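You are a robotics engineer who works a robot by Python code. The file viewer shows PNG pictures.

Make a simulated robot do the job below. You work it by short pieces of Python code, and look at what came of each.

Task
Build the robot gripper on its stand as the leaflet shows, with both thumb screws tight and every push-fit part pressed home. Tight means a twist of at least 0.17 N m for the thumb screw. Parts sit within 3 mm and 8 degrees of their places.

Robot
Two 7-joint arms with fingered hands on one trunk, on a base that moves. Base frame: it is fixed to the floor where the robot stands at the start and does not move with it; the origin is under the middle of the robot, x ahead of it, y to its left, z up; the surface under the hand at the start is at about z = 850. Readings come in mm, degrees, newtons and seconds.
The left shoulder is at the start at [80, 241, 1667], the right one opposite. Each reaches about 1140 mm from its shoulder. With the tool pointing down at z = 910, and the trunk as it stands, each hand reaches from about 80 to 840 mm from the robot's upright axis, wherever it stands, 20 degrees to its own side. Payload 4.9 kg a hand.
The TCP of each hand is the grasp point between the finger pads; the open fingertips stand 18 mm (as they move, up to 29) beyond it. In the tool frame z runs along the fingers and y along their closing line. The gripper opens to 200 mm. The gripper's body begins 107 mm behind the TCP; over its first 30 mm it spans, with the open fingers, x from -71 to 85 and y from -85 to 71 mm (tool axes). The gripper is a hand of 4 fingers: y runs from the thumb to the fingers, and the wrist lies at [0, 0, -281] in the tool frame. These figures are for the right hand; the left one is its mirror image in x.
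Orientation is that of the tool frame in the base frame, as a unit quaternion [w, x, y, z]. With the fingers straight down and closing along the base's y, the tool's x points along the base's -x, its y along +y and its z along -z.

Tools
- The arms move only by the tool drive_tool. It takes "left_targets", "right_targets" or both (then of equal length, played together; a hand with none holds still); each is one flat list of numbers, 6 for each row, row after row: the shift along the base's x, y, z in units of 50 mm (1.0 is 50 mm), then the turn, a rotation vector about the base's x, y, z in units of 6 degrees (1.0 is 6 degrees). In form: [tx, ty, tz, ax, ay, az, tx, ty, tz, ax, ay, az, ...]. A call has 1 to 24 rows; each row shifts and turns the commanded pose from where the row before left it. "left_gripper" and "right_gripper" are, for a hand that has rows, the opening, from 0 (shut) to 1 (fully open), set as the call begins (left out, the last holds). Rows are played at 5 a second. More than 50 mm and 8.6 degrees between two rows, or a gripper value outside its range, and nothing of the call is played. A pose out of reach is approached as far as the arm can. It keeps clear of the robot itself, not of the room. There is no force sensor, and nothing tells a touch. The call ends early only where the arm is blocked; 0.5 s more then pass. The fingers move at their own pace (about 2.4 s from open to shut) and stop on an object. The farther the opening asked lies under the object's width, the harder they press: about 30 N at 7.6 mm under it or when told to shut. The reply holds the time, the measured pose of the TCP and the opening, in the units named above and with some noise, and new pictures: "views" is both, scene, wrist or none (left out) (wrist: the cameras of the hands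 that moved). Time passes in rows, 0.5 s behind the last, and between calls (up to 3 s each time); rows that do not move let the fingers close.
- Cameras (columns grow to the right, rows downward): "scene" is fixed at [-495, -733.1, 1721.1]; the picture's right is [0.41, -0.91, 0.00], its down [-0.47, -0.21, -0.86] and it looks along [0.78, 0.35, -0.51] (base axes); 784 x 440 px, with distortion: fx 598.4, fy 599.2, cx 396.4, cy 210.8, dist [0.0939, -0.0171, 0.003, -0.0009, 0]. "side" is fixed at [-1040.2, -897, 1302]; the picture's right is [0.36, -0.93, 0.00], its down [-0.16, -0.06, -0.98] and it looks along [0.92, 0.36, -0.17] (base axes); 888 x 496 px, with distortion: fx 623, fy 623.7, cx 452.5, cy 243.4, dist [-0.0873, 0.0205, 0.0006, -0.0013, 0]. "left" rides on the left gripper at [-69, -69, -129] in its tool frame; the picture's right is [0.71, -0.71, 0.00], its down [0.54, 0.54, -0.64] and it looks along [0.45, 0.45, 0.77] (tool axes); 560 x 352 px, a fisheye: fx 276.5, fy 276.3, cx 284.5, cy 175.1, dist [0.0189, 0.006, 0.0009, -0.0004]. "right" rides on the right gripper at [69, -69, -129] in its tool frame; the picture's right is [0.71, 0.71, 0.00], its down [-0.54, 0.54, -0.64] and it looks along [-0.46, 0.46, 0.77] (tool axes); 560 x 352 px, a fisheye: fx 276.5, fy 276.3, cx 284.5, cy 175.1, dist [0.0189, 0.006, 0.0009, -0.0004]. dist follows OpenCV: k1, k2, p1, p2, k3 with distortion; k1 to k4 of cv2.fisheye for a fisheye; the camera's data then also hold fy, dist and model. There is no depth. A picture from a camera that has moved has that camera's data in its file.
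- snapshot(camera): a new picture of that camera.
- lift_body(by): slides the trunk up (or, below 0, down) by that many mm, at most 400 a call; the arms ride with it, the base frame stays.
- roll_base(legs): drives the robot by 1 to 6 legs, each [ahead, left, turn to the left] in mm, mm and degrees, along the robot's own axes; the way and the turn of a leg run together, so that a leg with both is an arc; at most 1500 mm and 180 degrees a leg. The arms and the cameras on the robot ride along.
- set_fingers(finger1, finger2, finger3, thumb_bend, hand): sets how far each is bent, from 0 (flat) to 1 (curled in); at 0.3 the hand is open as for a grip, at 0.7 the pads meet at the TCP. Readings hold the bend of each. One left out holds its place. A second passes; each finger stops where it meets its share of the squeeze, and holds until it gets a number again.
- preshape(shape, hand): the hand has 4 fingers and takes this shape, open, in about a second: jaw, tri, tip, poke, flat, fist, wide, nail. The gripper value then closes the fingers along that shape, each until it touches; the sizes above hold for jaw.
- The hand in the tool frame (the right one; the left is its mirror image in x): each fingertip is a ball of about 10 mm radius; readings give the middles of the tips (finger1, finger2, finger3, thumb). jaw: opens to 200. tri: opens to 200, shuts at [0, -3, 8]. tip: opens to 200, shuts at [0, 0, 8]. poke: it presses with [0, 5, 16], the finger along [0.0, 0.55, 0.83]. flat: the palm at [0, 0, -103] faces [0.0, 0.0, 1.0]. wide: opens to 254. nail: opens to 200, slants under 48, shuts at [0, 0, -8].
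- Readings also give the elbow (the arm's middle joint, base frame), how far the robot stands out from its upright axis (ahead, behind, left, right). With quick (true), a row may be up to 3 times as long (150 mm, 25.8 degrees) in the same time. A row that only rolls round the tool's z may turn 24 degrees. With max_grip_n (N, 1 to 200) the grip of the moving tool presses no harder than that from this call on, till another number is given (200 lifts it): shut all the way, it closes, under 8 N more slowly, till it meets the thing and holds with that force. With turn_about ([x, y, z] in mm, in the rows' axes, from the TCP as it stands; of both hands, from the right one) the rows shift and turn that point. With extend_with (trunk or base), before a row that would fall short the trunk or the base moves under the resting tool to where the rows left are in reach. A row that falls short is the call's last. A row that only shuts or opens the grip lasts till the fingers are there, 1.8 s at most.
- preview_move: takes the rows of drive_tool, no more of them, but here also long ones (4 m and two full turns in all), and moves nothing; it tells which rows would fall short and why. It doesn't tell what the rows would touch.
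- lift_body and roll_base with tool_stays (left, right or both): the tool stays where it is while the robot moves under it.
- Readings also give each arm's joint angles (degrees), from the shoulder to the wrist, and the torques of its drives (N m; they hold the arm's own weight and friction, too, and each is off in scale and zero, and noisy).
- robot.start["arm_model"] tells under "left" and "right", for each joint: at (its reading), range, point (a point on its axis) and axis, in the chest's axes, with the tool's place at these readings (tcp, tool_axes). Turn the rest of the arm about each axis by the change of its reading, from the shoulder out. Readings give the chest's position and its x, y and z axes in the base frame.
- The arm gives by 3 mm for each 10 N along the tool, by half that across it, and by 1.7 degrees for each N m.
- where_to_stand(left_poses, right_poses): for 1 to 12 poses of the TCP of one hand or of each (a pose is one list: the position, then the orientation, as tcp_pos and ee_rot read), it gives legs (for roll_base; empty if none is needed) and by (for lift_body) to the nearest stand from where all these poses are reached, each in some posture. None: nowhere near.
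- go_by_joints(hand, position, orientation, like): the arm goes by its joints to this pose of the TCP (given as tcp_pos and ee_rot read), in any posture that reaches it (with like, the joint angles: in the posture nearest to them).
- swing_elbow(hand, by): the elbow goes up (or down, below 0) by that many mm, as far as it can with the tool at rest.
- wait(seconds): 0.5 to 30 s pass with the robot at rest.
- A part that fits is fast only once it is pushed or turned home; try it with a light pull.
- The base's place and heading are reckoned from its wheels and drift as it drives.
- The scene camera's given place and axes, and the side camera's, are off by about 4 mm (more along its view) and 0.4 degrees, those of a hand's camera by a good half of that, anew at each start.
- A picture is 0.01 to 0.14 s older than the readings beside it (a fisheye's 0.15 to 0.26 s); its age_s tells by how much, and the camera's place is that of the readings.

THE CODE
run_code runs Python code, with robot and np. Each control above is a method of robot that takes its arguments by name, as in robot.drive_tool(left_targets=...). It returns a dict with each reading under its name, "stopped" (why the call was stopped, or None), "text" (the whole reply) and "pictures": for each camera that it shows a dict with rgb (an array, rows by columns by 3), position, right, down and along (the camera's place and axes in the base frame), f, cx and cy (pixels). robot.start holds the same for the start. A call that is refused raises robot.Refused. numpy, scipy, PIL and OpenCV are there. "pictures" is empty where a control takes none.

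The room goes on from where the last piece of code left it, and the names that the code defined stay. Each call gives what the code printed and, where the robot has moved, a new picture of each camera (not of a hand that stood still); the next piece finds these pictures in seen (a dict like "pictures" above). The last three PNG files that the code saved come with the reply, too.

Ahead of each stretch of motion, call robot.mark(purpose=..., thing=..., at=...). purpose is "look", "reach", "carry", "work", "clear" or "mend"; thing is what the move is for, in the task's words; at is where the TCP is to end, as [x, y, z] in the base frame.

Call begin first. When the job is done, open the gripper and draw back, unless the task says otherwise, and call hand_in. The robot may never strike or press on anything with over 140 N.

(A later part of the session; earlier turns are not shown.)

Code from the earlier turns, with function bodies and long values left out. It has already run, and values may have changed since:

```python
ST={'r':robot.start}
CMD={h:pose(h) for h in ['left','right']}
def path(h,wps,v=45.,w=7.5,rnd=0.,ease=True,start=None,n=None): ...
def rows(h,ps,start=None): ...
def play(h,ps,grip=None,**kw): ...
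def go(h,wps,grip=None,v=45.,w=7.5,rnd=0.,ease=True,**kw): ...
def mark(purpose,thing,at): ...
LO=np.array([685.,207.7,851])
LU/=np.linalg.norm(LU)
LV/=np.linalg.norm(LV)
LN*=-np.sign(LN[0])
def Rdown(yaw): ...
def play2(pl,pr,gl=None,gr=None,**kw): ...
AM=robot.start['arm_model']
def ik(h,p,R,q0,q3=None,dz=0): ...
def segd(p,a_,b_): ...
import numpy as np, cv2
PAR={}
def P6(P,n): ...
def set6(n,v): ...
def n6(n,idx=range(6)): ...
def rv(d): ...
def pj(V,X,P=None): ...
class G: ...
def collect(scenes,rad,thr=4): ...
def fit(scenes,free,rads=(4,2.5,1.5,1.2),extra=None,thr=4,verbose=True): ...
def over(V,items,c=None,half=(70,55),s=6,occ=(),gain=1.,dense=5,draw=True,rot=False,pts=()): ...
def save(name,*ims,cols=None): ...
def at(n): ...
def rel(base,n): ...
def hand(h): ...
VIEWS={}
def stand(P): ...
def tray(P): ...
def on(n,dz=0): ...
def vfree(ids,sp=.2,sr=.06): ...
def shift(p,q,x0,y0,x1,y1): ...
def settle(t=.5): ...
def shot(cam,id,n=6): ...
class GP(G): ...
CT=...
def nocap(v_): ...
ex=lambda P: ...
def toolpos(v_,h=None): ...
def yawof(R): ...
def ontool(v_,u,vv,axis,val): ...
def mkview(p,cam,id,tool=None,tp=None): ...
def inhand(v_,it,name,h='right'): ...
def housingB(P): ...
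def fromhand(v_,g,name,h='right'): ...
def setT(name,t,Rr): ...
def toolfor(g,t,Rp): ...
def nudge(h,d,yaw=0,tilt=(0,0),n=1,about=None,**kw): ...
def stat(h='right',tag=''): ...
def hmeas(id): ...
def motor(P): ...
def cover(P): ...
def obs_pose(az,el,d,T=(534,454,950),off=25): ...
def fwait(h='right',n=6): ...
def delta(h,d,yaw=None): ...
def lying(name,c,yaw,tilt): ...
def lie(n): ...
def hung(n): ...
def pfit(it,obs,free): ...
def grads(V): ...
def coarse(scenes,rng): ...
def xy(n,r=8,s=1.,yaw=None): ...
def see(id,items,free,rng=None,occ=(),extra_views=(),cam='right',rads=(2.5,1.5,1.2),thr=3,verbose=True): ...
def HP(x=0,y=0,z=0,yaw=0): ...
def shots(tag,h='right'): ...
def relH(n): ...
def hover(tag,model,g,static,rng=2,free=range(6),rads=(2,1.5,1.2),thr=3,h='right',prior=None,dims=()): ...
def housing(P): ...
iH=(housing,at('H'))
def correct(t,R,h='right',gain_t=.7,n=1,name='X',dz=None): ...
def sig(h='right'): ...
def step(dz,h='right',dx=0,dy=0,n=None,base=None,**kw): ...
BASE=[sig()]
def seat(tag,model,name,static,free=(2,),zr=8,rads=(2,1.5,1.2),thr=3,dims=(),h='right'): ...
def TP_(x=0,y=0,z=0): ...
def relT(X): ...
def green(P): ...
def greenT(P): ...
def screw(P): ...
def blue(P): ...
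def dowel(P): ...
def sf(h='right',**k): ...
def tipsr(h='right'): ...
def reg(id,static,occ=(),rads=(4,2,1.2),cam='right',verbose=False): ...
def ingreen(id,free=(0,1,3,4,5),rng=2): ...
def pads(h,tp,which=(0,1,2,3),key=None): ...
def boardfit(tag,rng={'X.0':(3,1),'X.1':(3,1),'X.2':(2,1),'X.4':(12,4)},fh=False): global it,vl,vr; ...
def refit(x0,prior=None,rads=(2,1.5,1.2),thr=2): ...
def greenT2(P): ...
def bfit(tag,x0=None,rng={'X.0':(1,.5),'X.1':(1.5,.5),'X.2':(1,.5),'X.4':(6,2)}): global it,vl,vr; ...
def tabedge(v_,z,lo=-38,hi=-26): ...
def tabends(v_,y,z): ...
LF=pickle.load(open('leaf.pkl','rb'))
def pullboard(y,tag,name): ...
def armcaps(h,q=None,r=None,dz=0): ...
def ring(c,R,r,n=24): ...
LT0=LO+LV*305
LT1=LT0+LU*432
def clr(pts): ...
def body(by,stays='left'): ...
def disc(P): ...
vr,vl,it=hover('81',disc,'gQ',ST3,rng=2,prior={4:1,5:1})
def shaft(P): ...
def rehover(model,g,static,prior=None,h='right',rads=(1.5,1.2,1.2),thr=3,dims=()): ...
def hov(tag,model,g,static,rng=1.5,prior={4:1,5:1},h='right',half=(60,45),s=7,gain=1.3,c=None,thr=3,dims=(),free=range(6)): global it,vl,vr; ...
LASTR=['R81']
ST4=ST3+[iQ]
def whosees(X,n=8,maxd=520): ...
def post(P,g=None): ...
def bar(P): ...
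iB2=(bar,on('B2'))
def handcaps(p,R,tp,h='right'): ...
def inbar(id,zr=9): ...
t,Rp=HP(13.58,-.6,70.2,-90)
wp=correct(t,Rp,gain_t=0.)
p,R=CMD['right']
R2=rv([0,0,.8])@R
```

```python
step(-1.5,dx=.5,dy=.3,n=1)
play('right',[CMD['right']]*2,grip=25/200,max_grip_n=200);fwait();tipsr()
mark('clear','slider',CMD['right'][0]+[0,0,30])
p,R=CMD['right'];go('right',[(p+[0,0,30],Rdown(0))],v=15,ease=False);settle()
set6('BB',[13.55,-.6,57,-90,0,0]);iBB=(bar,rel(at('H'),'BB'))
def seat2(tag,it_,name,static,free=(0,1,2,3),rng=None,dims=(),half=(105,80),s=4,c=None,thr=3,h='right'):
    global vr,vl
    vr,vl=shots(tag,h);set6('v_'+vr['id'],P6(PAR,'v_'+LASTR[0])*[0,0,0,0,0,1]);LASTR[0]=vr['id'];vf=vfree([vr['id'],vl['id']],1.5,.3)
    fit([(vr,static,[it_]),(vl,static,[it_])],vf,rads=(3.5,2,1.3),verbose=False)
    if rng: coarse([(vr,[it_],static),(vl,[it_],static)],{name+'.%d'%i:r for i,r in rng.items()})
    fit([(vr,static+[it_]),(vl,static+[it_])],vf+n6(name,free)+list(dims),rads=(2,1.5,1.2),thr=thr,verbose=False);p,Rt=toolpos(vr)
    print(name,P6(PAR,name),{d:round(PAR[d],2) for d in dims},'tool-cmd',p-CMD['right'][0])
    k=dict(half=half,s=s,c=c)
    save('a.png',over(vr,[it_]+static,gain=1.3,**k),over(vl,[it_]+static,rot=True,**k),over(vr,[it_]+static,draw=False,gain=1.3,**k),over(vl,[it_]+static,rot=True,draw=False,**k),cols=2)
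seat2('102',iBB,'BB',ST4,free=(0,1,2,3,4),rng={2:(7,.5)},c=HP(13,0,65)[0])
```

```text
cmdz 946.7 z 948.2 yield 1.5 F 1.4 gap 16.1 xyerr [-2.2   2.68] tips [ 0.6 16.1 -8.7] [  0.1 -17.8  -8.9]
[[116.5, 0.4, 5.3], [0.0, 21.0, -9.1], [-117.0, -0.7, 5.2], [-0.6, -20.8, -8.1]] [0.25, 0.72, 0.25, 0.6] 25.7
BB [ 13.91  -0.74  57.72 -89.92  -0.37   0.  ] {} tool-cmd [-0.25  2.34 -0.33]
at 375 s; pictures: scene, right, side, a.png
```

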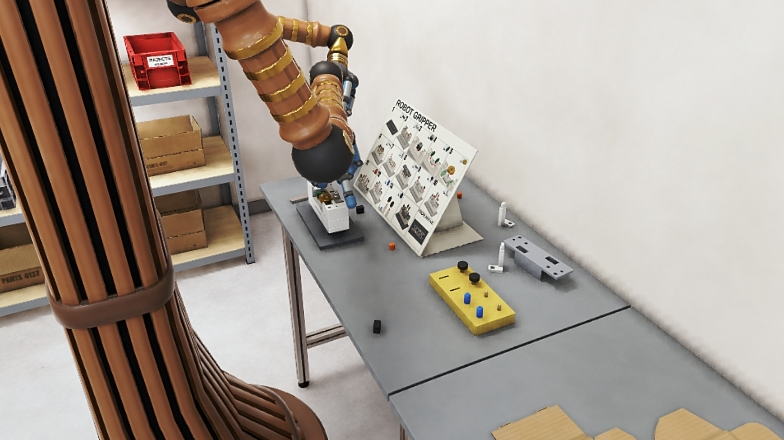

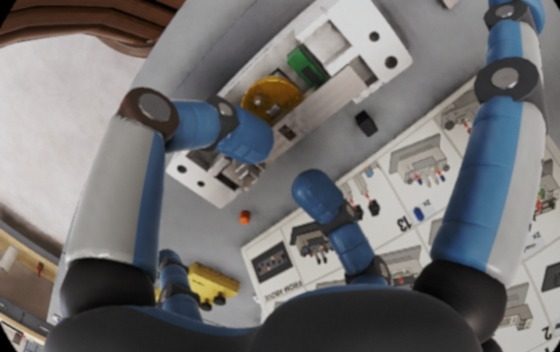

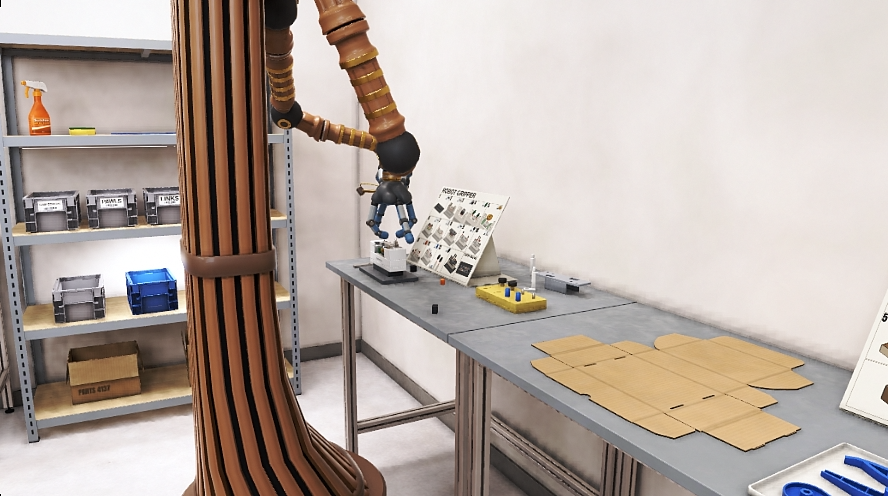

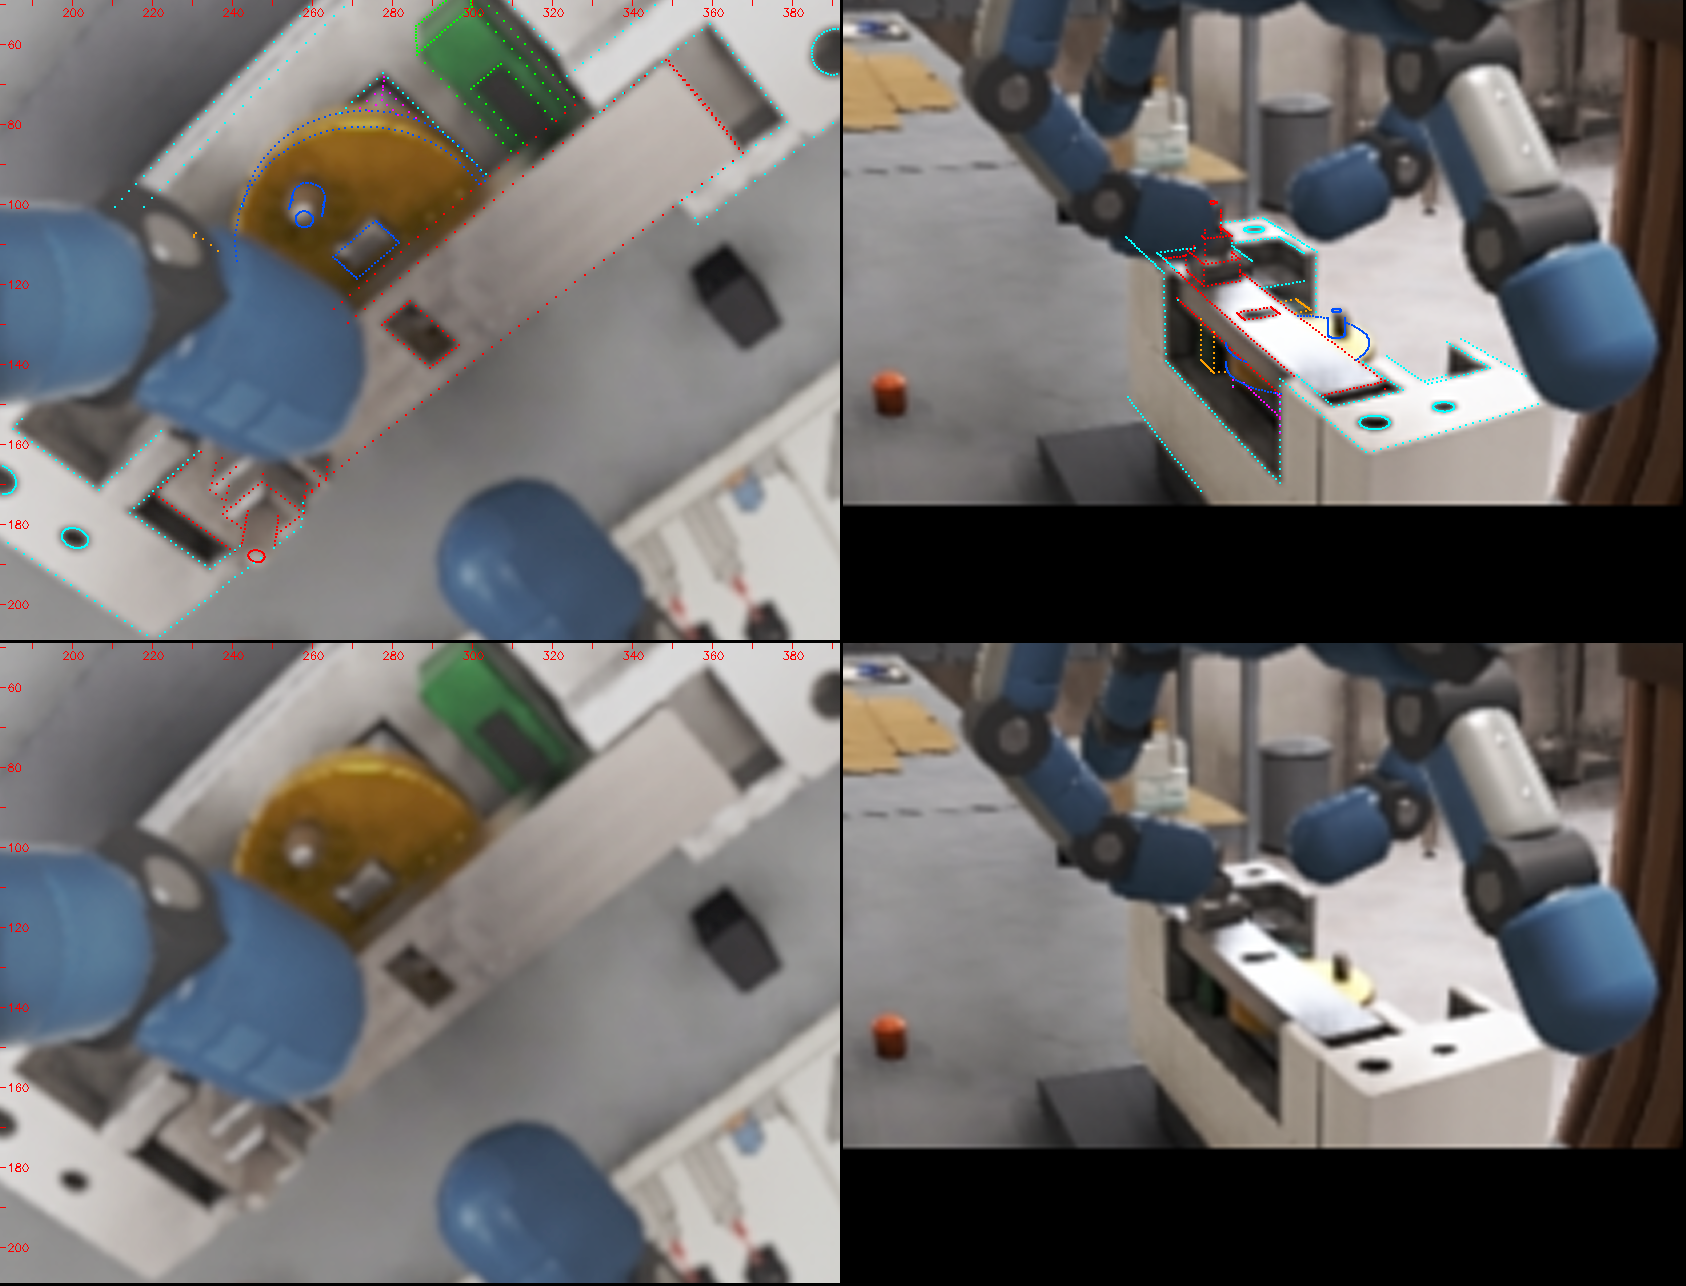

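```python
from PIL import Image
ims=[robot.snapshot(camera=c) for c in ['scene','right','left']]
def rgbof(r,c): return np.array(r['pictures'][c]['rgb']) if 'pictures' in r else np.array(r['rgb'])
a=rgbof(ims[0],'scene');b=rgbof(ims[1],'right');c=rgbof(ims[2],'left')
Image.fromarray(a.astype('uint8')).resize((1568,880),Image.LANCZOS).save('a.png')
Image.fromarray(np.hstack([b,c[::-1,::-1]]).astype('uint8')).resize((1960,616),Image.LANCZOS).save('b.png')
stat()
print(P6(PAR,'B2'),P6(PAR,'gB'),P6(PAR,'BB'))
print(LF.keys())
```

```text
t 375.4 cmd [548.78 447.08 976.75] err [0.06 2.62 1.15] rot [-0.2  0.1 -0.1] gap 23.6 tq [ 0.43 16.79  6.65  6.86 -0.18 -0.1  -0.24]
[578.91 203.     0.   -15.51   0.     0.  ] [ -0.38   3.96   0.69 -91.93   4.72   1.17] [ 13.91  -0.74  57.72 -89.92  -0.37   0.  ]
dict_keys(['L1', 'L2', 'LP', 'sc0', 'sd0'])
at 375 s; pictures: a.png, b.png
```

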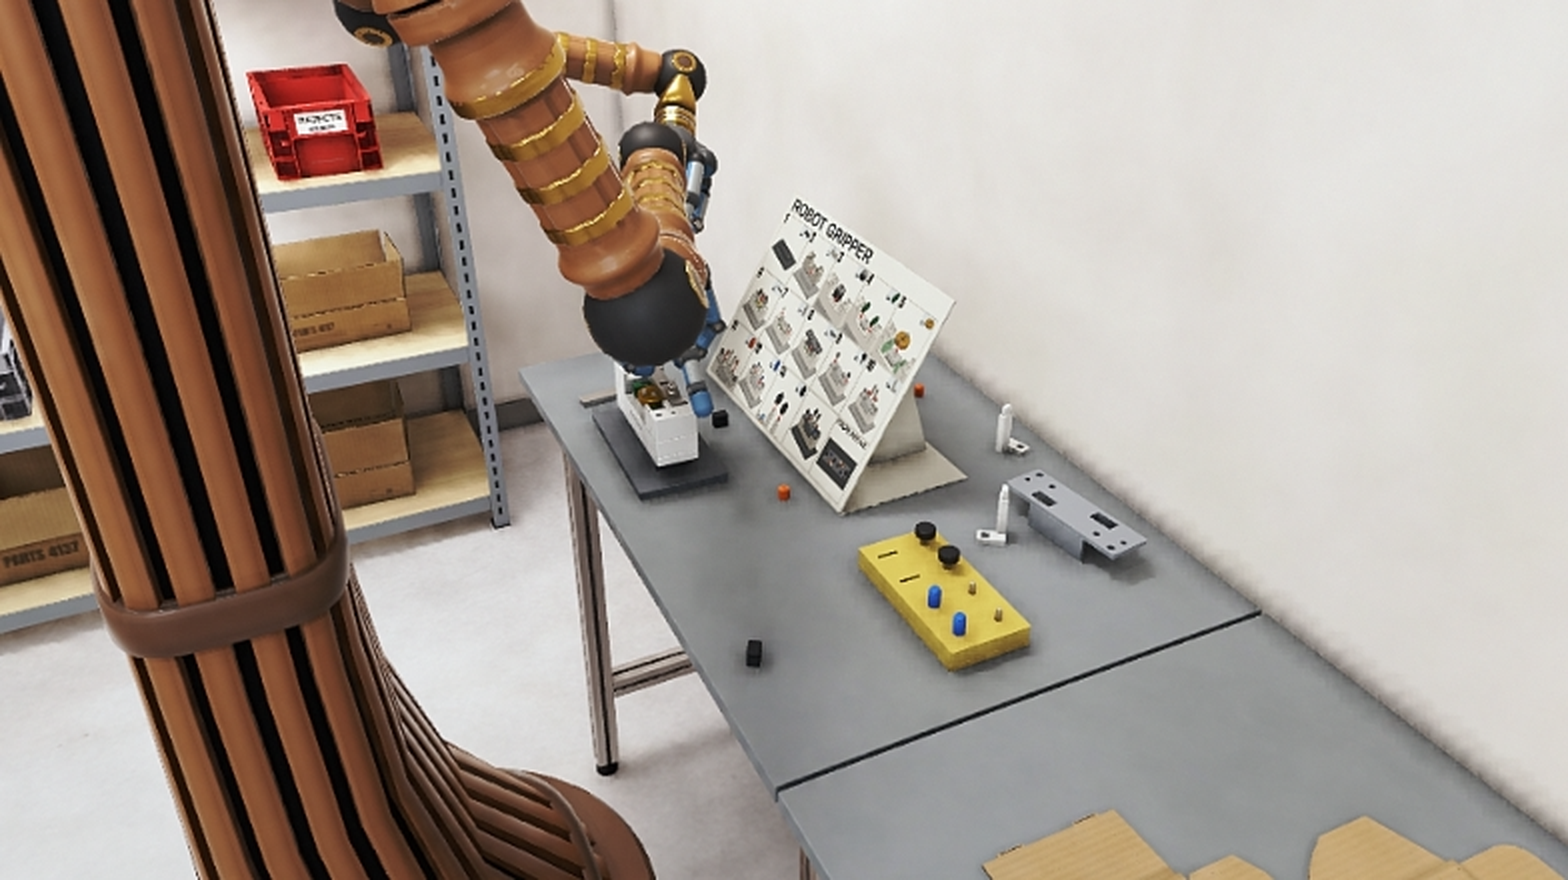

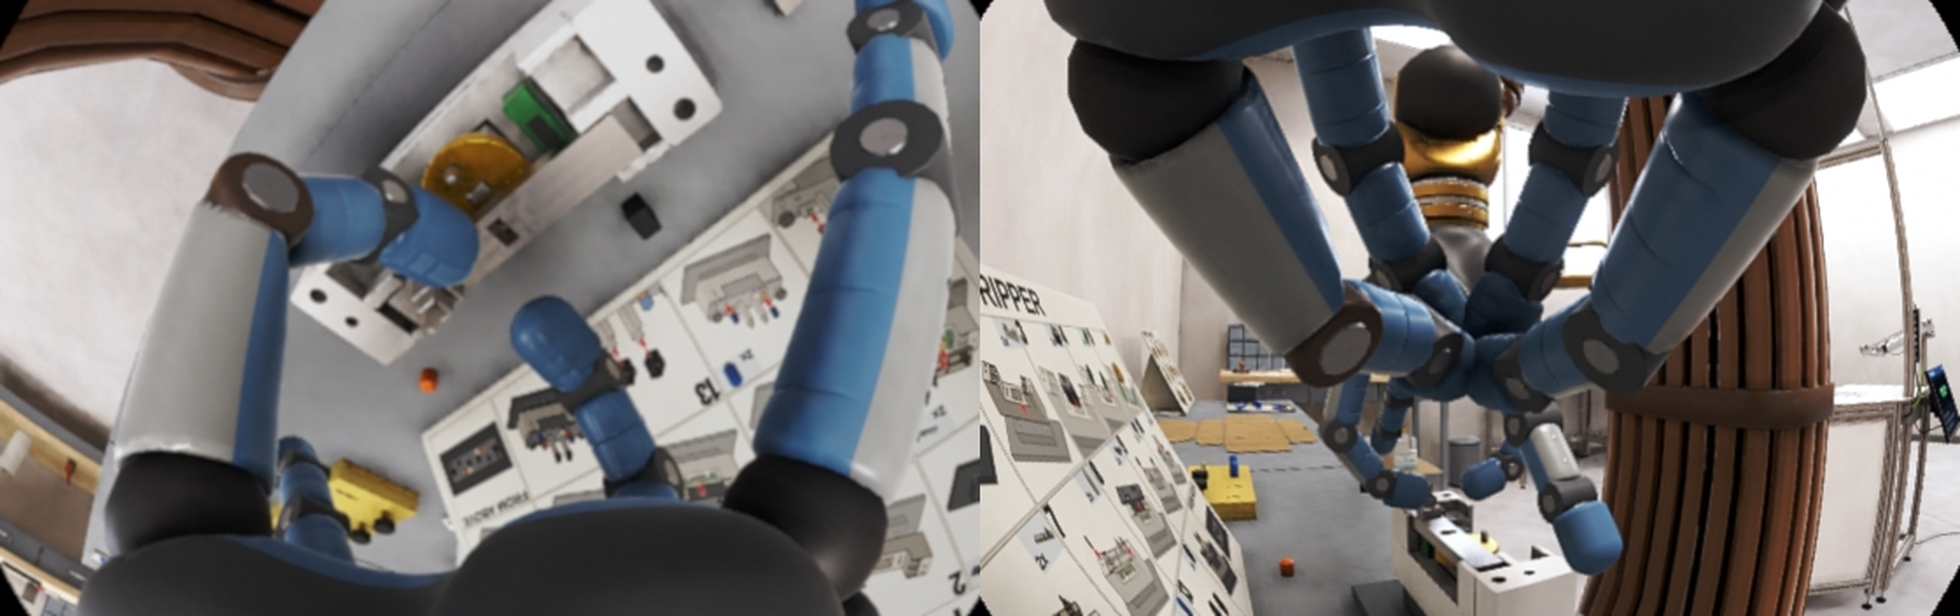

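```python
import dis,types
def gl(code):
    s=set(i.argval for i in dis.get_instructions(code) if i.opname in('LOAD_GLOBAL','LOAD_NAME'))
    for k in code.co_consts:
        if isinstance(k,types.CodeType): s|=gl(k)
    return s
for k,v in list(globals().items()):
    if isinstance(v,types.FunctionType) and v.__globals__ is globals():
        u=gl(v.__code__)&{'a','b','c','ims'}
        if u: print(k,u)
    if isinstance(v,type) and v.__module__ in('__main__','builtins') :
        for kk,vv in vars(v).items():
            if isinstance(vv,types.FunctionType):
                u=gl(vv.__code__)&{'a','b','c'}
                if u: print(k,kk,u)
print(whosees([[472,615,855],[590,615,855]],maxd=900))
print(iB2, [k for k in PAR if k.startswith('B1') or k.startswith('r')])
print({k:round(PAR[k],2) for k in PAR if not k.startswith('v_') and '.' not in k})
print(ST['r']['left_joint angles'] if 'left_joint angles' in ST['r'] else ST['r'].keys())
```

```text
[]
(<function bar at 0x7f3266f498a0>, <function on.<locals>.<lambda> at 0x7f3266f48b80>) ['rl0', 'rl1', 'rw', 'rt', 'rsa', 'rsb', 'rp', 'ra1', 'rb1', 'rh1', 'ra2', 'rb2', 'rh2', 'rh3', 'rr']
{'hw': 28.27, 'hl': 90.22, 'hh': 67.57, 'hf': 35.17, 'hrl': 44.92, 'hg0': 3.7, 'hg1': 23.46, 'hgl': 65.7, 'hgz': 57.04, 'hsy': 78.95, 'hsr': 2.61, 'hdx': 19.0, 'hdy': 77.91, 'hdr': 3.59, 'hpw': 15.14, 'hpl': 18.17, 'sw': 60.0, 'sl': 110.0, 'sh': 12.0, 'bw': 25.0, 'bl': 70.0, 'bh': 32.0, 'py': 49.88, 'pr1': 3.67, 'pr2': 6.19, 'tw': 50.0, 'tl': 100.0, 'th': 25.0, 'zt': 851.19, 'pa': 12.44, 'pb': 12.38, 'pc': 12.45, 'pp': 2.0, 'pdr': 2.45, 'pdz': -2.46, 'mw': 14.97, 'ml': 17.66, 'mh': 34.29, 'mc': 6.9, 'msx': 2.95, 'msy': 5.04, 'msh': 6.37, 'cw': 27.81, 'cl': 89.9, 'ct': 4.0, 'cst': 3.0, 'csl': 44.54, 'csh': 35.75, 'csr': 3.04, 'cdr': 3.69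, 'cbx': 13.54, 'cby': 49.86, 'cbr': 3.64, 'cwx0': 7.06, 'cwx1': 20.04, 'cwy0': 20.5, 'cwy1': 51.24, 'hkl': 12.13, 'hky': 33.93, 'hkw': 1.71, 'gl': 17.61, 'gw': 5.73, 'gh': 17.23, 'gc': 0.0, 'gcl': 7.99, 'gcw': 3.11, 'gcz': 1.08, 'gtl': 11.94, 'gtw': 1.45, 'gth': 10.0, 'kh': 8.52, 'kr': 11.92, 'kc': 10.0, 'kcr': 6.76, 'uh': 18.5, 'ur': 6.52, 'uc': 3.5, 'ur2': 4.0, 'dvis': 12.0, 'dr': 4.06, 'dr2': 1.78, 'qt': 7.67, 'qr': 22.01, 'qx': 13.36, 'qh': 8.37, 'qp': 2.66, 'qa': 2.84, 'qb': 4.94, 'qp2': 1.37, 'rl0': 58.0, 'rl1': 58.0, 'rw': 9.76, 'rt': 9.47, 'rsa': 3.2, 'rsb': 5.72, 'rp': 36.2, 'ra1': 8.0, 'rb1': 6.3, 'rh1': 7.6, 'ra2': 5.0, 'rb2': 4.6, 'rh2': 7.6, 'rh3': 10.5, 'rr': 2.6}
[-99.9, -49.9, 77.8, 83.8, 102.4, -92.8, -153.6]
at 375 s; pictures: none, as the robot has not moved
```

```python
print(VIEWS['R100'].keys())
for k in ['R%d'%i for i in range(86,103)]:
    if k in VIEWS:
        v_=VIEWS[k];print(k,v_['tool']['right'][0],round(yawof(v_['tool']['right'][1])), [np.array(v_[kk]['right']).round(0).tolist() for kk in v_ if kk=='tips'])
tipsr()
print(ST['r']['right_joint angles'],AM['right']['range'],AM['left']['range'])
print(LT0,LT1)
print([k for k in PAR if '.' in k and not k.startswith('v_') and k.endswith('.0')])
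```

```text
dict_keys(['rgb', 'f', 'fy', 'cx', 'cy', 'dist', 'model', 'cam', 'id', 'p', 'R', 'caps', 'tool', 'tp', 'f32', 'sp0', 'sp1', 'sp2', 'gx', 'gy'])
R86 [582.45 204.95 895.99] 73 []
R87 [583.9  203.56 854.99] 73 []
R88 [586.12 203.15 876.33] 73 []
R89 [586.13 203.14 876.34] 73 []
R90 [584.55 202.75 849.96] 74 []
R91 [583.46 202.02 848.78] 74 []
R92 [584.04 201.43 873.72] 74 []
R93 [584.04 201.44 873.72] 74 []
R94 [580.68 202.62 847.72] 75 []
R96 [580.77 202.12 884.85] 75 []
R97 [548.7  450.25 958.48] -1 []
R98 [549.91 447.45 951.02] -2 []
R99 [548.44 449.17 951.85] -2 []
R100 [548.76 450.86 952.83] -1 []
R101 [546.82 450.11 947.96] 0 []
R102 [549.94 448.88 977.13] 0 []
[[146.1, -0.3, -13.3], [-0.7, 22.4, -7.9], [-139.0, 0.0, -7.1], [0.7, -22.3, -8.0]] [0.0, 0.71, 0.0, 0.6] 23.6
[11.7, 23.3, -82.4, 92.8, 23.1, -95.7, 72.2] [[-107.0, 107.0], [-66.0, 124.0], [-147.0, 147.0], [2.0, 147.0], [-164.0, 164.0], [-115.0, 115.0], [-172.0, 172.0]] [[-107.0, 107.0], [-66.0, 124.0], [-147.0, 147.0], [2.0, 147.0], [-164.0, 164.0], [-115.0, 115.0], [-172.0, 172.0]]
[ 831.56  210.47 1118.47] [ 823.41  642.39 1118.47]
['H0.0', 'S.0', 'T.0', 'cam_scene.0', 'cam_side.0', 'cam_left.0', 'cam_right.0', 'fleft.0', 'fright.0', 'H1.0', 'gH.0', 'X.0', 'H.0', 'C0.0', 'M0.0', 'gM.0', 'ML.0', 'MH.0', '_r.0', 'M.0', 'G1.0', 'G2.0', 'K1.0', 'K2.0', 'U1.0', 'U2.0', 'D1.0', 'D2.0', 'gG.0', 'GL.0', 'g55.0', 'g56.0', 'g57.0', 'g58.0', 'GR.0', 'Q0.0', 'gQ.0', 'SH.0', 'Q.0', 'B2.0', 'gB.0', 'BB.0']
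at 375 s; pictures: none, as the robot has not moved
```

```python
for k in ['R94','R96','R97','R101']: print(k,np.array(VIEWS[k]['tp']['right']).round(0).tolist() if isinstance(VIEWS[k]['tp'],dict) else VIEWS[k]['tp'])
print(LO,LU,LV,LN)
for X in ([475,615,858],[530,615,860],[585,615,860],[566,615,880]):
    print(X,whosees([X],maxd=900)[:10])
```

```text
R94 [[140.0, -0.0, -9.0], [0.0, 17.0, -10.0], [-140.0, -1.0, -9.0], [-0.0, -16.0, -10.0]]
R96 [[116.0, -0.0, 6.0], [0.0, 16.0, -9.0], [-115.0, -1.0, 6.0], [0.0, -18.0, -9.0]]
R97 [[116.0, -0.0, 6.0], [0.0, 16.0, -9.0], [-115.0, -1.0, 6.0], [0.0, -18.0, -9.0]]
R101 [[115.0, -0.0, 6.0], [1.0, 16.0, -9.0], [-115.0, -1.0, 6.0], [0.0, -18.0, -9.0]]
[685.  207.7 851. ] [-0.02  1.    0.  ] [0.48 0.01 0.88] [-0.88 -0.02  0.48]
[475, 615, 858] [(246, 'R8'), (252, 'R7'), (307, 'R9'), (357, 'R6'), (495, 'R35'), (496, 'R34'), (501, 'R32'), (501, 'R33')]
[530, 615, 860] [(365, 'R6')]
[585, 615, 860] [(252, 'R68'), (253, 'R101'), (256, 'R100'), (257, 'R24'), (261, 'R97'), (266, 'R25'), (266, 'R43'), (267, 'R44'), (284, 'R102'), (285, 'R26')]
[566, 615, 880] [(226, 'R68'), (233, 'R24'), (235, 'R23'), (236, 'L7'), (237, 'L10'), (237, 'L4'), (237, 'L4b'), (237, 'L6'), (237, 'L8'), (237, 'L9')]
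at 375 s; pictures: none, as the robot has not moved
```

```python
v_=VIEWS['R68'];im=v_['rgb']
for k in ['R68','R101','R6','R24']:
    v_=VIEWS[k];print(k,pj(v_,np.array([[472,615,860.],[590,615,860]])))
set6('B1',[531,615,0,0,0,0]);iB1=(bar,on('B1'))
save('a.png',*[over(VIEWS[k],[iB1],half=(70,55),s=6,gain=1.2) for k in ['R68','R101','R6','R24']],cols=2)
```

```text
R68 [[352.84 -66.71]
 [440.59  52.97]]
R101 [[ 389.95 -117.72]
 [ 474.66   14.59]]
R6 [[421.8   14.07]
 [412.03 103.48]]
R24 [[388.25 -93.14]
 [471.49  32.8 ]]
at 375 s; pictures: a.png
```

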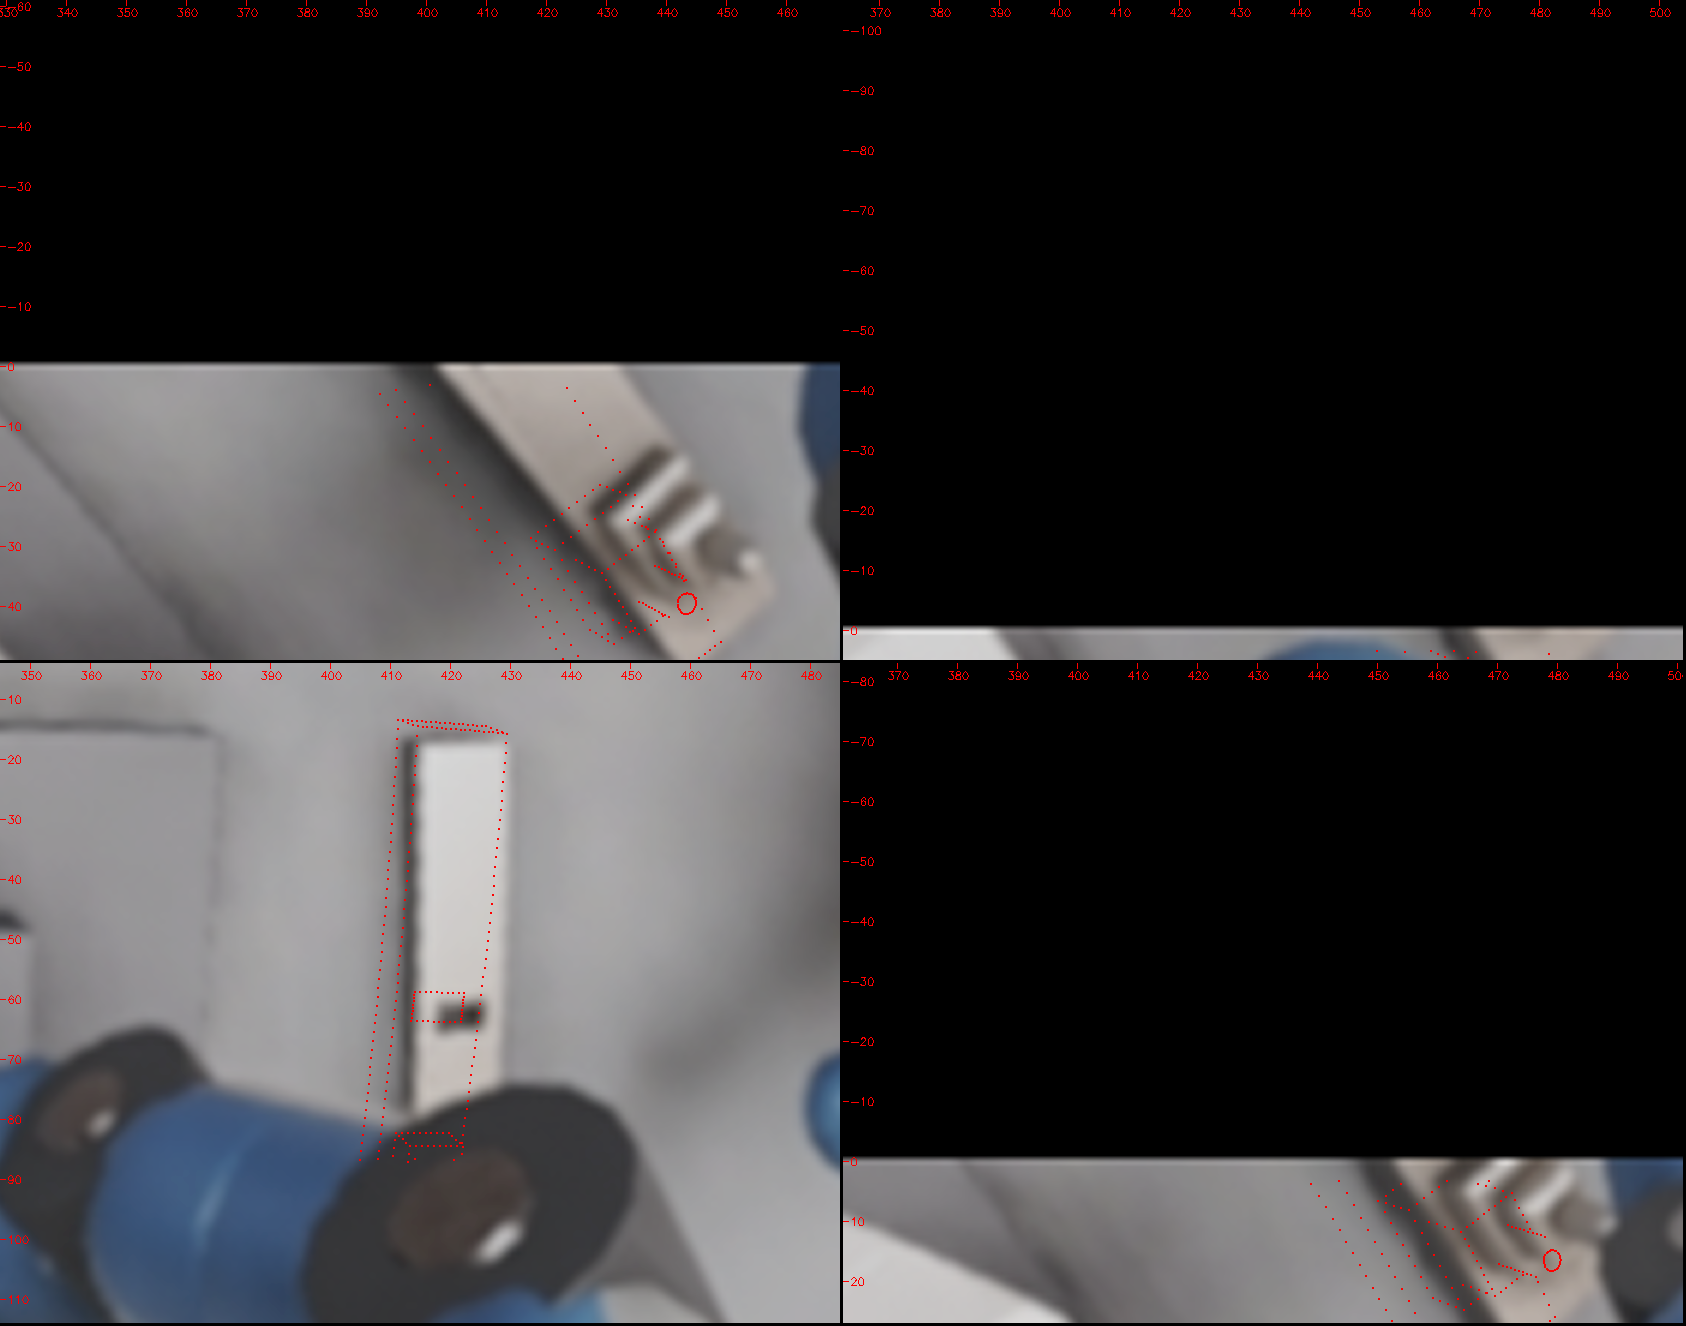

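```python
set6('B1',[533,620,0,7,0,0])
sc=[(VIEWS[k],[iB1]) for k in ['R68','R6','R24']]
coarse(sc,{'B1.0':(4,1),'B1.1':(4,1),'B1.3':(4,1)});fit(sc,n6('B1',(0,1,3)),rads=(2.5,1.5,1.2),thr=3,verbose=False);print(P6(PAR,'B1'))
save('a.png',*[over(VIEWS[k],[iB1],half=(60,45),s=6,gain=1.2,c=cc_) for k,cc_ in [('R68',(430,40)),('R6',(420,50)),('R24',(470,40))]],cols=2)
def allcaps(h,p,R,tp):
    out=handcaps(p,R,tp,h);f=lambda x:p+R@np.array(x,float)
    out+=[(f([0,0,-150]),f([0,0,-135]),62.),(f([0,0,-160]),f([0,0,-281]),45.),(p+R@CT[h][0],p+R@(CT[h][0]*[.8,.8,1.1]),22.)]
    return out
def capd(A,Bc):
    ts=np.linspace(0,1,9);return min(min(segd(a0+(a1-a0)*t,b0,b1) for t in ts)-ra-rb for a0,a1,ra in A for b0,b1,rb in Bc)
def leafd(A):
    m=1e9
    for a0,a1,ra in A:
        for t in np.linspace(0,1,6):
            q=a0+(a1-a0)*t-LO;u,v_,n=q@LU,q@LV,q@LN
            du=max(0,-u,u-435);dv=max(0,-v_,v_-305);m=min(m,np.sqrt(du*du+dv*dv+n*n)-ra)
    return m
def boxd(A,t,R,lo,hi):
    m=1e9
    for a0,a1,ra in A:
        for s in np.linspace(0,1,7):
            q=(a0+(a1-a0)*s-t)@R;m=min(m,np.linalg.norm(np.maximum(0,np.maximum(np.array(lo)-q,q-np.array(hi))))-ra)
    return m
TPL=ST['r']['left_fingertips'];TPN=[[146,0,-13],[0,24,-8],[-146,0,-13],[0,-24,-8]];TPC=[[116,0,6],[0,16,-9],[-115,0,6],[0,-18,-9]]
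tH,RH=HP()
print(capd(allcaps('right',*CMD['right'],TPN),allcaps('left',*CMD['left'],TPL)))
```

```text
[532.18 620.85   0.     5.83   0.     0.  ]
55.62331330166699
at 375 s; pictures: a.png
```

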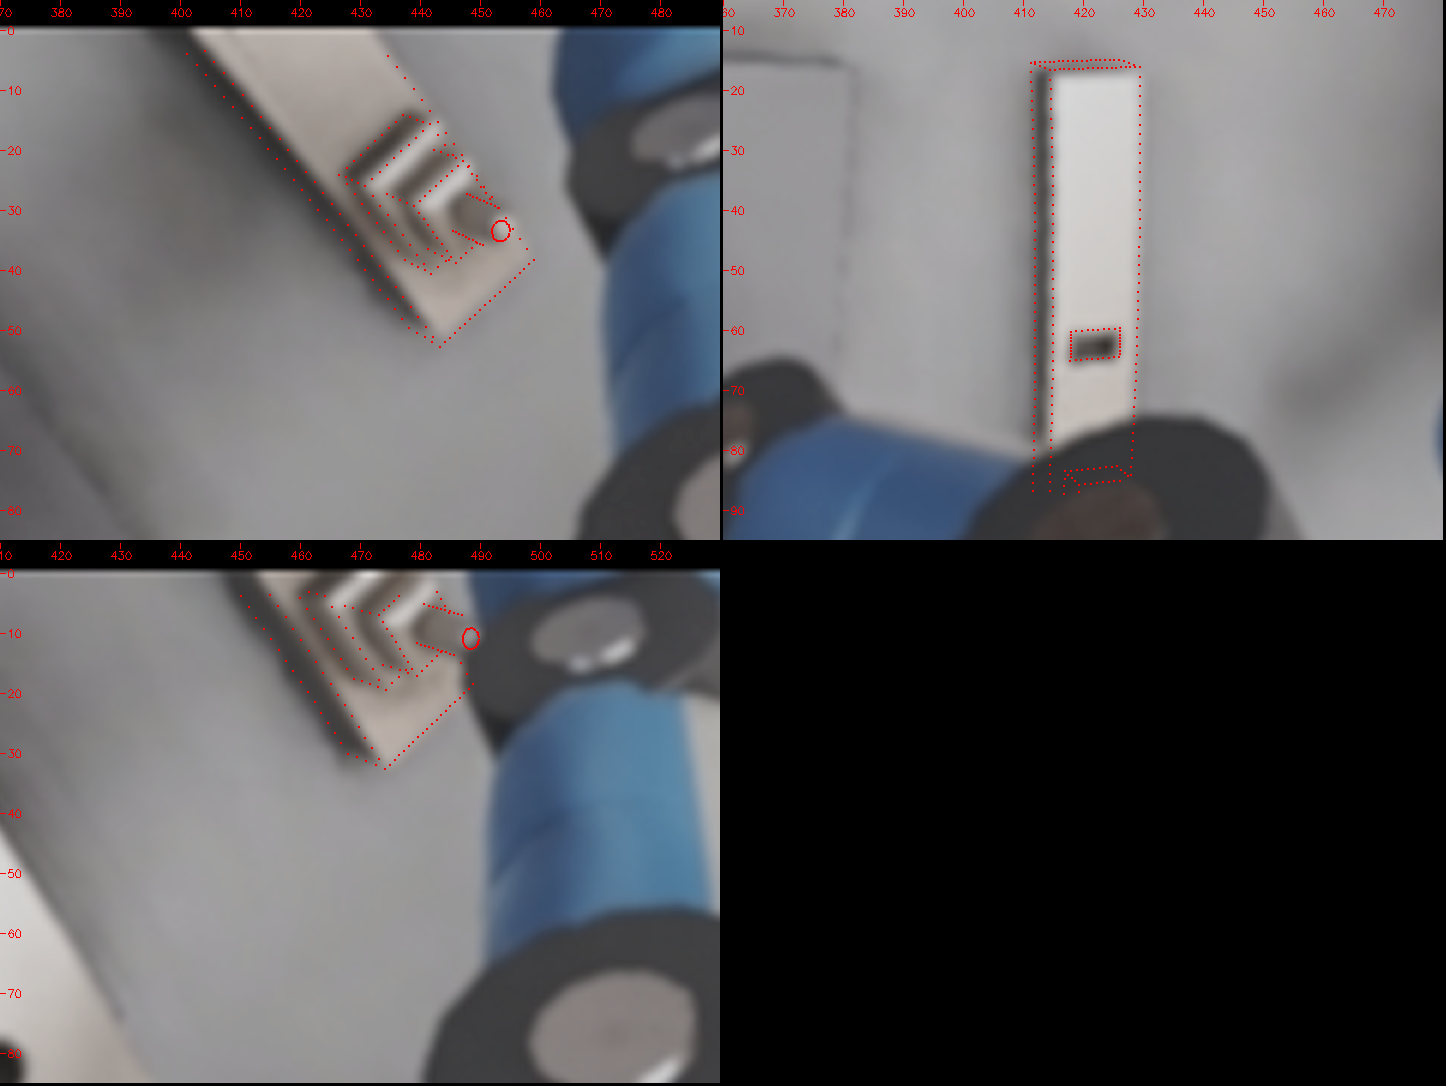

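```python
TPN=[[146,0,-13],[0,26.5,-8],[-146,0,-13],[0,-26.5,-8]]
pR=path('right',[([548,452,1002],Rdown(-5)),([534,621.5,1002],Rdown(-50)),([534,621.5,890],Rdown(-50))],rnd=.6)
pS=path('right',[([534,621.5,852],Rdown(-50)),([537,645,852],Rdown(-78)),([537,645,1005],Rdown(-70)),([520,457,1005],Rdown(0))],start=pR[-1],v=10,w=3,ease=False)
pL,RL=CMD['left']
for d in ([55,110,90],[60,160,80],[80,130,130],[40,180,60],[100,140,100]):
    A=allcaps('left',pL+d,RL,TPL);q,e=ik('left',pL+d,RL,np.array(ST['r']['left_joint angles']))
    print(d,'hands',round(min(capd(allcaps('right',*x,TPN),A) for x in pR+pS[::3])),'leaf',round(leafd(A)),q.round(0),round(e,2))
for x in pR+pS[:18]:
    A=allcaps('right',*x,TPN);print(x[0].round(0),round(yawof(x[1])),'leaf %.0f hous %.0f stand %.0f'%(leafd(A),boxd(A,tH,RH,(-28.3,-90.2,0),(28.3,90.2,67.6)),boxd(A,tH,RH,(-60,-110,-33),(60,110,-20.8))))
```

```text
[55, 110, 90] hands 52 leaf 142 [-106.  -60.   87.   73.  110. -102. -158.] 0.0
[60, 160, 80] hands 58 leaf 173 [-107.  -60.   90.   65.  108. -106. -164.] 1.96
[80, 130, 130] hands 93 leaf 161 [-107.  -63.   90.   72.  113. -103. -157.] 3.78
[40, 180, 60] hands 43 leaf 193 [-106.  -61.   86.   62.  109. -105. -169.] 0.0
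[100, 140, 100] hands 97 leaf 141 [-107.  -61.   90.   70.  110. -100. -160.] 11.99
[548. 451. 992.] -3 leaf 128 hous 37 stand 125
[ 546.  473. 1002.] -11 leaf 135 hous 47 stand 135
[ 544.  501. 1002.] -18 leaf 139 hous 47 stand 135
[ 542.  528. 1002.] -25 leaf 132 hous 47 stand 135
[ 539.  556. 1002.] -33 leaf 123 hous 47 stand 135
[ 537.  583. 1002.] -40 leaf 118 hous 50 stand 135
[ 535.  610. 1001.] -47 leaf 115 hous 60 stand 136
[534. 621. 975.] -50 leaf 106 hous 44 stand 114
[534. 622. 932.] -50 leaf 90 hous 22 stand 73
[534. 622. 901.] -50 leaf 81 hous 13 stand 45
[534. 622. 890.] -50 leaf 78 hous 13 stand 36
[534. 622. 880.] -50 leaf 75 hous 13 stand 27
[534. 622. 870.] -50 leaf 73 hous 13 stand 18
[534. 622. 860.] -50 leaf 71 hous 13 stand 10
[534. 622. 852.] -51 leaf 68 hous 13 stand 6
[534. 624. 852.] -54 leaf 63 hous 11 stand 7
[535. 627. 852.] -57 leaf 58 hous 9 stand 8
[535. 629. 852.] -60 leaf 53 hous 8 stand 8
[535. 632. 852.] -62 leaf 48 hous 7 stand 10
[536. 634. 852.] -65 leaf 43 hous 7 stand 11
[536. 637. 852.] -68 leaf 37 hous 8 stand 12
[536. 640. 852.] -71 leaf 32 hous 9 stand 13
[537. 642. 852.] -74 leaf 27 hous 10 stand 14
[537. 645. 852.] -77 leaf 22 hous 11 stand 16
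[537. 645. 860.] -78 leaf 22 hous 12 stand 20
[537. 645. 870.] -77 leaf 25 hous 12 stand 26
[537. 645. 880.] -77 leaf 28 hous 12 stand 33
[537. 645. 890.] -76 leaf 32 hous 12 stand 41
[537. 645. 900.] -75 leaf 35 hous 13 stand 50
at 375 s; pictures: none, as the robot has not moved
```

```python
LOBS=CMD['left']
d=np.array([52,95,75.]);pl=path('left',[(LOBS[0]+d,LOBS[1])],v=35)
pR=path('right',[([548,452,1002],Rdown(-5)),([534,621.5,1002],Rdown(-50)),([534,621.5,885],Rdown(-50))],rnd=.6)
print(len(pl),len(pR),[round(capd(allcaps('right',*x,TPN),allcaps('left',*pl[min(max(i-1,0),len(pl)-1)],TPL))) for i,x in enumerate(pR)])
print(round(min(capd(allcaps('right',*x,TPN),allcaps('left',*pl[-1],TPL)) for x in pS[::2])))
n=len(pR);r=robot.preview_move(left_targets=rows('left',pl+[pl[-1]]*(n-len(pl))),right_targets=rows('right',pR));print(r['text'])
```

```text
6 11 [55, 31, 38, 48, 61, 67, 65, 69, 80, 80, 80]
47
every row is in reach
left fingertips at the last pose, as now bent (base frame): [[948.0, 114.0, 1149.0], [943.0, 109.0, 1160.0], [946.0, 96.0, 1161.0], [953.0, 101.0, 1151.0]]
right fingertips at the last pose, as now bent (base frame): [[955.0, 136.0, 898.0], [809.0, 114.0, 893.0], [670.0, 136.0, 893.0], [809.0, 158.0, 893.0]]
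at 375 s; pictures: scene, side
```

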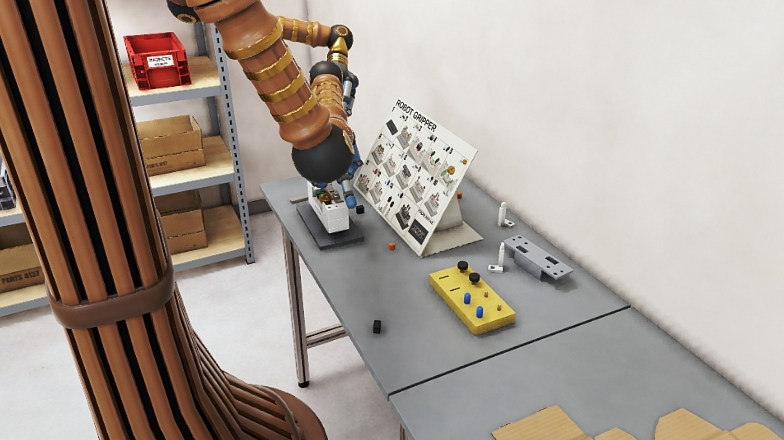

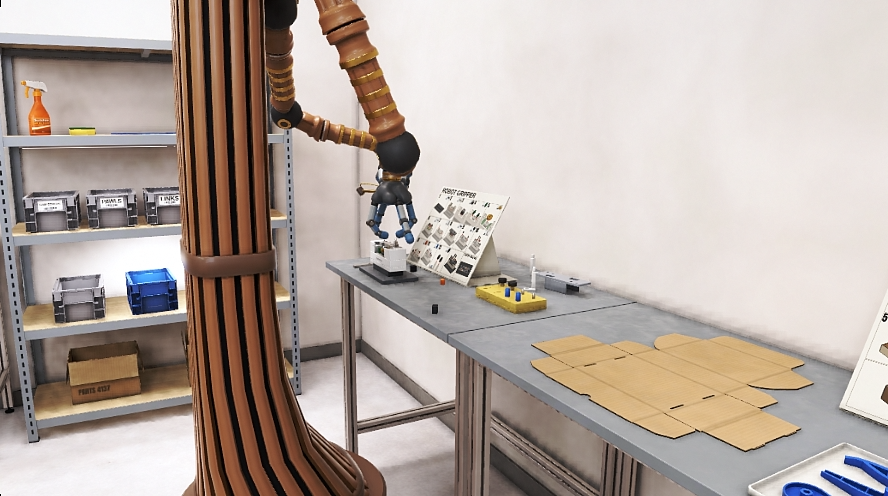

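```python
mark('reach','second slider',[534,621.5,852])
play2(pl,[CMD['right']]+pR,gr=33/200);stat();stat('left');tipsr()
v=shot('right','R103')
vf=vfree(['R103'],1.5,.3)
fit([(v,[iH],[])],vf,rads=(3.5,2,1.3),verbose=False)
coarse([(v,[iB1])],xy('B1',3,.5));fit([(v,[iB1])],n6('B1',(0,1,3)),rads=(2,1.5,1.2),thr=3,verbose=False);print(P6(PAR,'B1'),P6(PAR,'v_R103'),toolpos(v)[0]-CMD['right'][0])
save('a.png',over(v,[iB1,iH],half=(200,130),s=4,c=(280,170),gain=1.2))
```

```text
t 378.4 cmd [534.  621.5 885. ] err [-0.95  2.28  0.5 ] rot [ 0.   0.2 -0.2] gap 32.7 tq [ 0.74 32.11  5.95  5.96 -0.37  0.04 -0.33]
 t 378.4 cmd [ 662.28  697.6  1159.99] err [ 0.49 -2.05 -0.89] rot [-0.2  0.2  0.2] gap 0.0 tq [  2.23 -26.25  10.15   5.75   1.4   -0.95   0.04]
[[146.1, -0.3, -13.3], [0.3, 27.1, -7.8], [-146.2, -0.2, -12.7], [-0.7, -26.0, -7.0]] [0.0, 0.69, 0.0, 0.59] 32.7
[536.26 623.14   0.     5.11   0.     0.  ] [0. 0. 0. 0. 0. 0.] [ 1.25  2.35 -1.14]
at 378 s; pictures: scene, right, left, side, a.png
```

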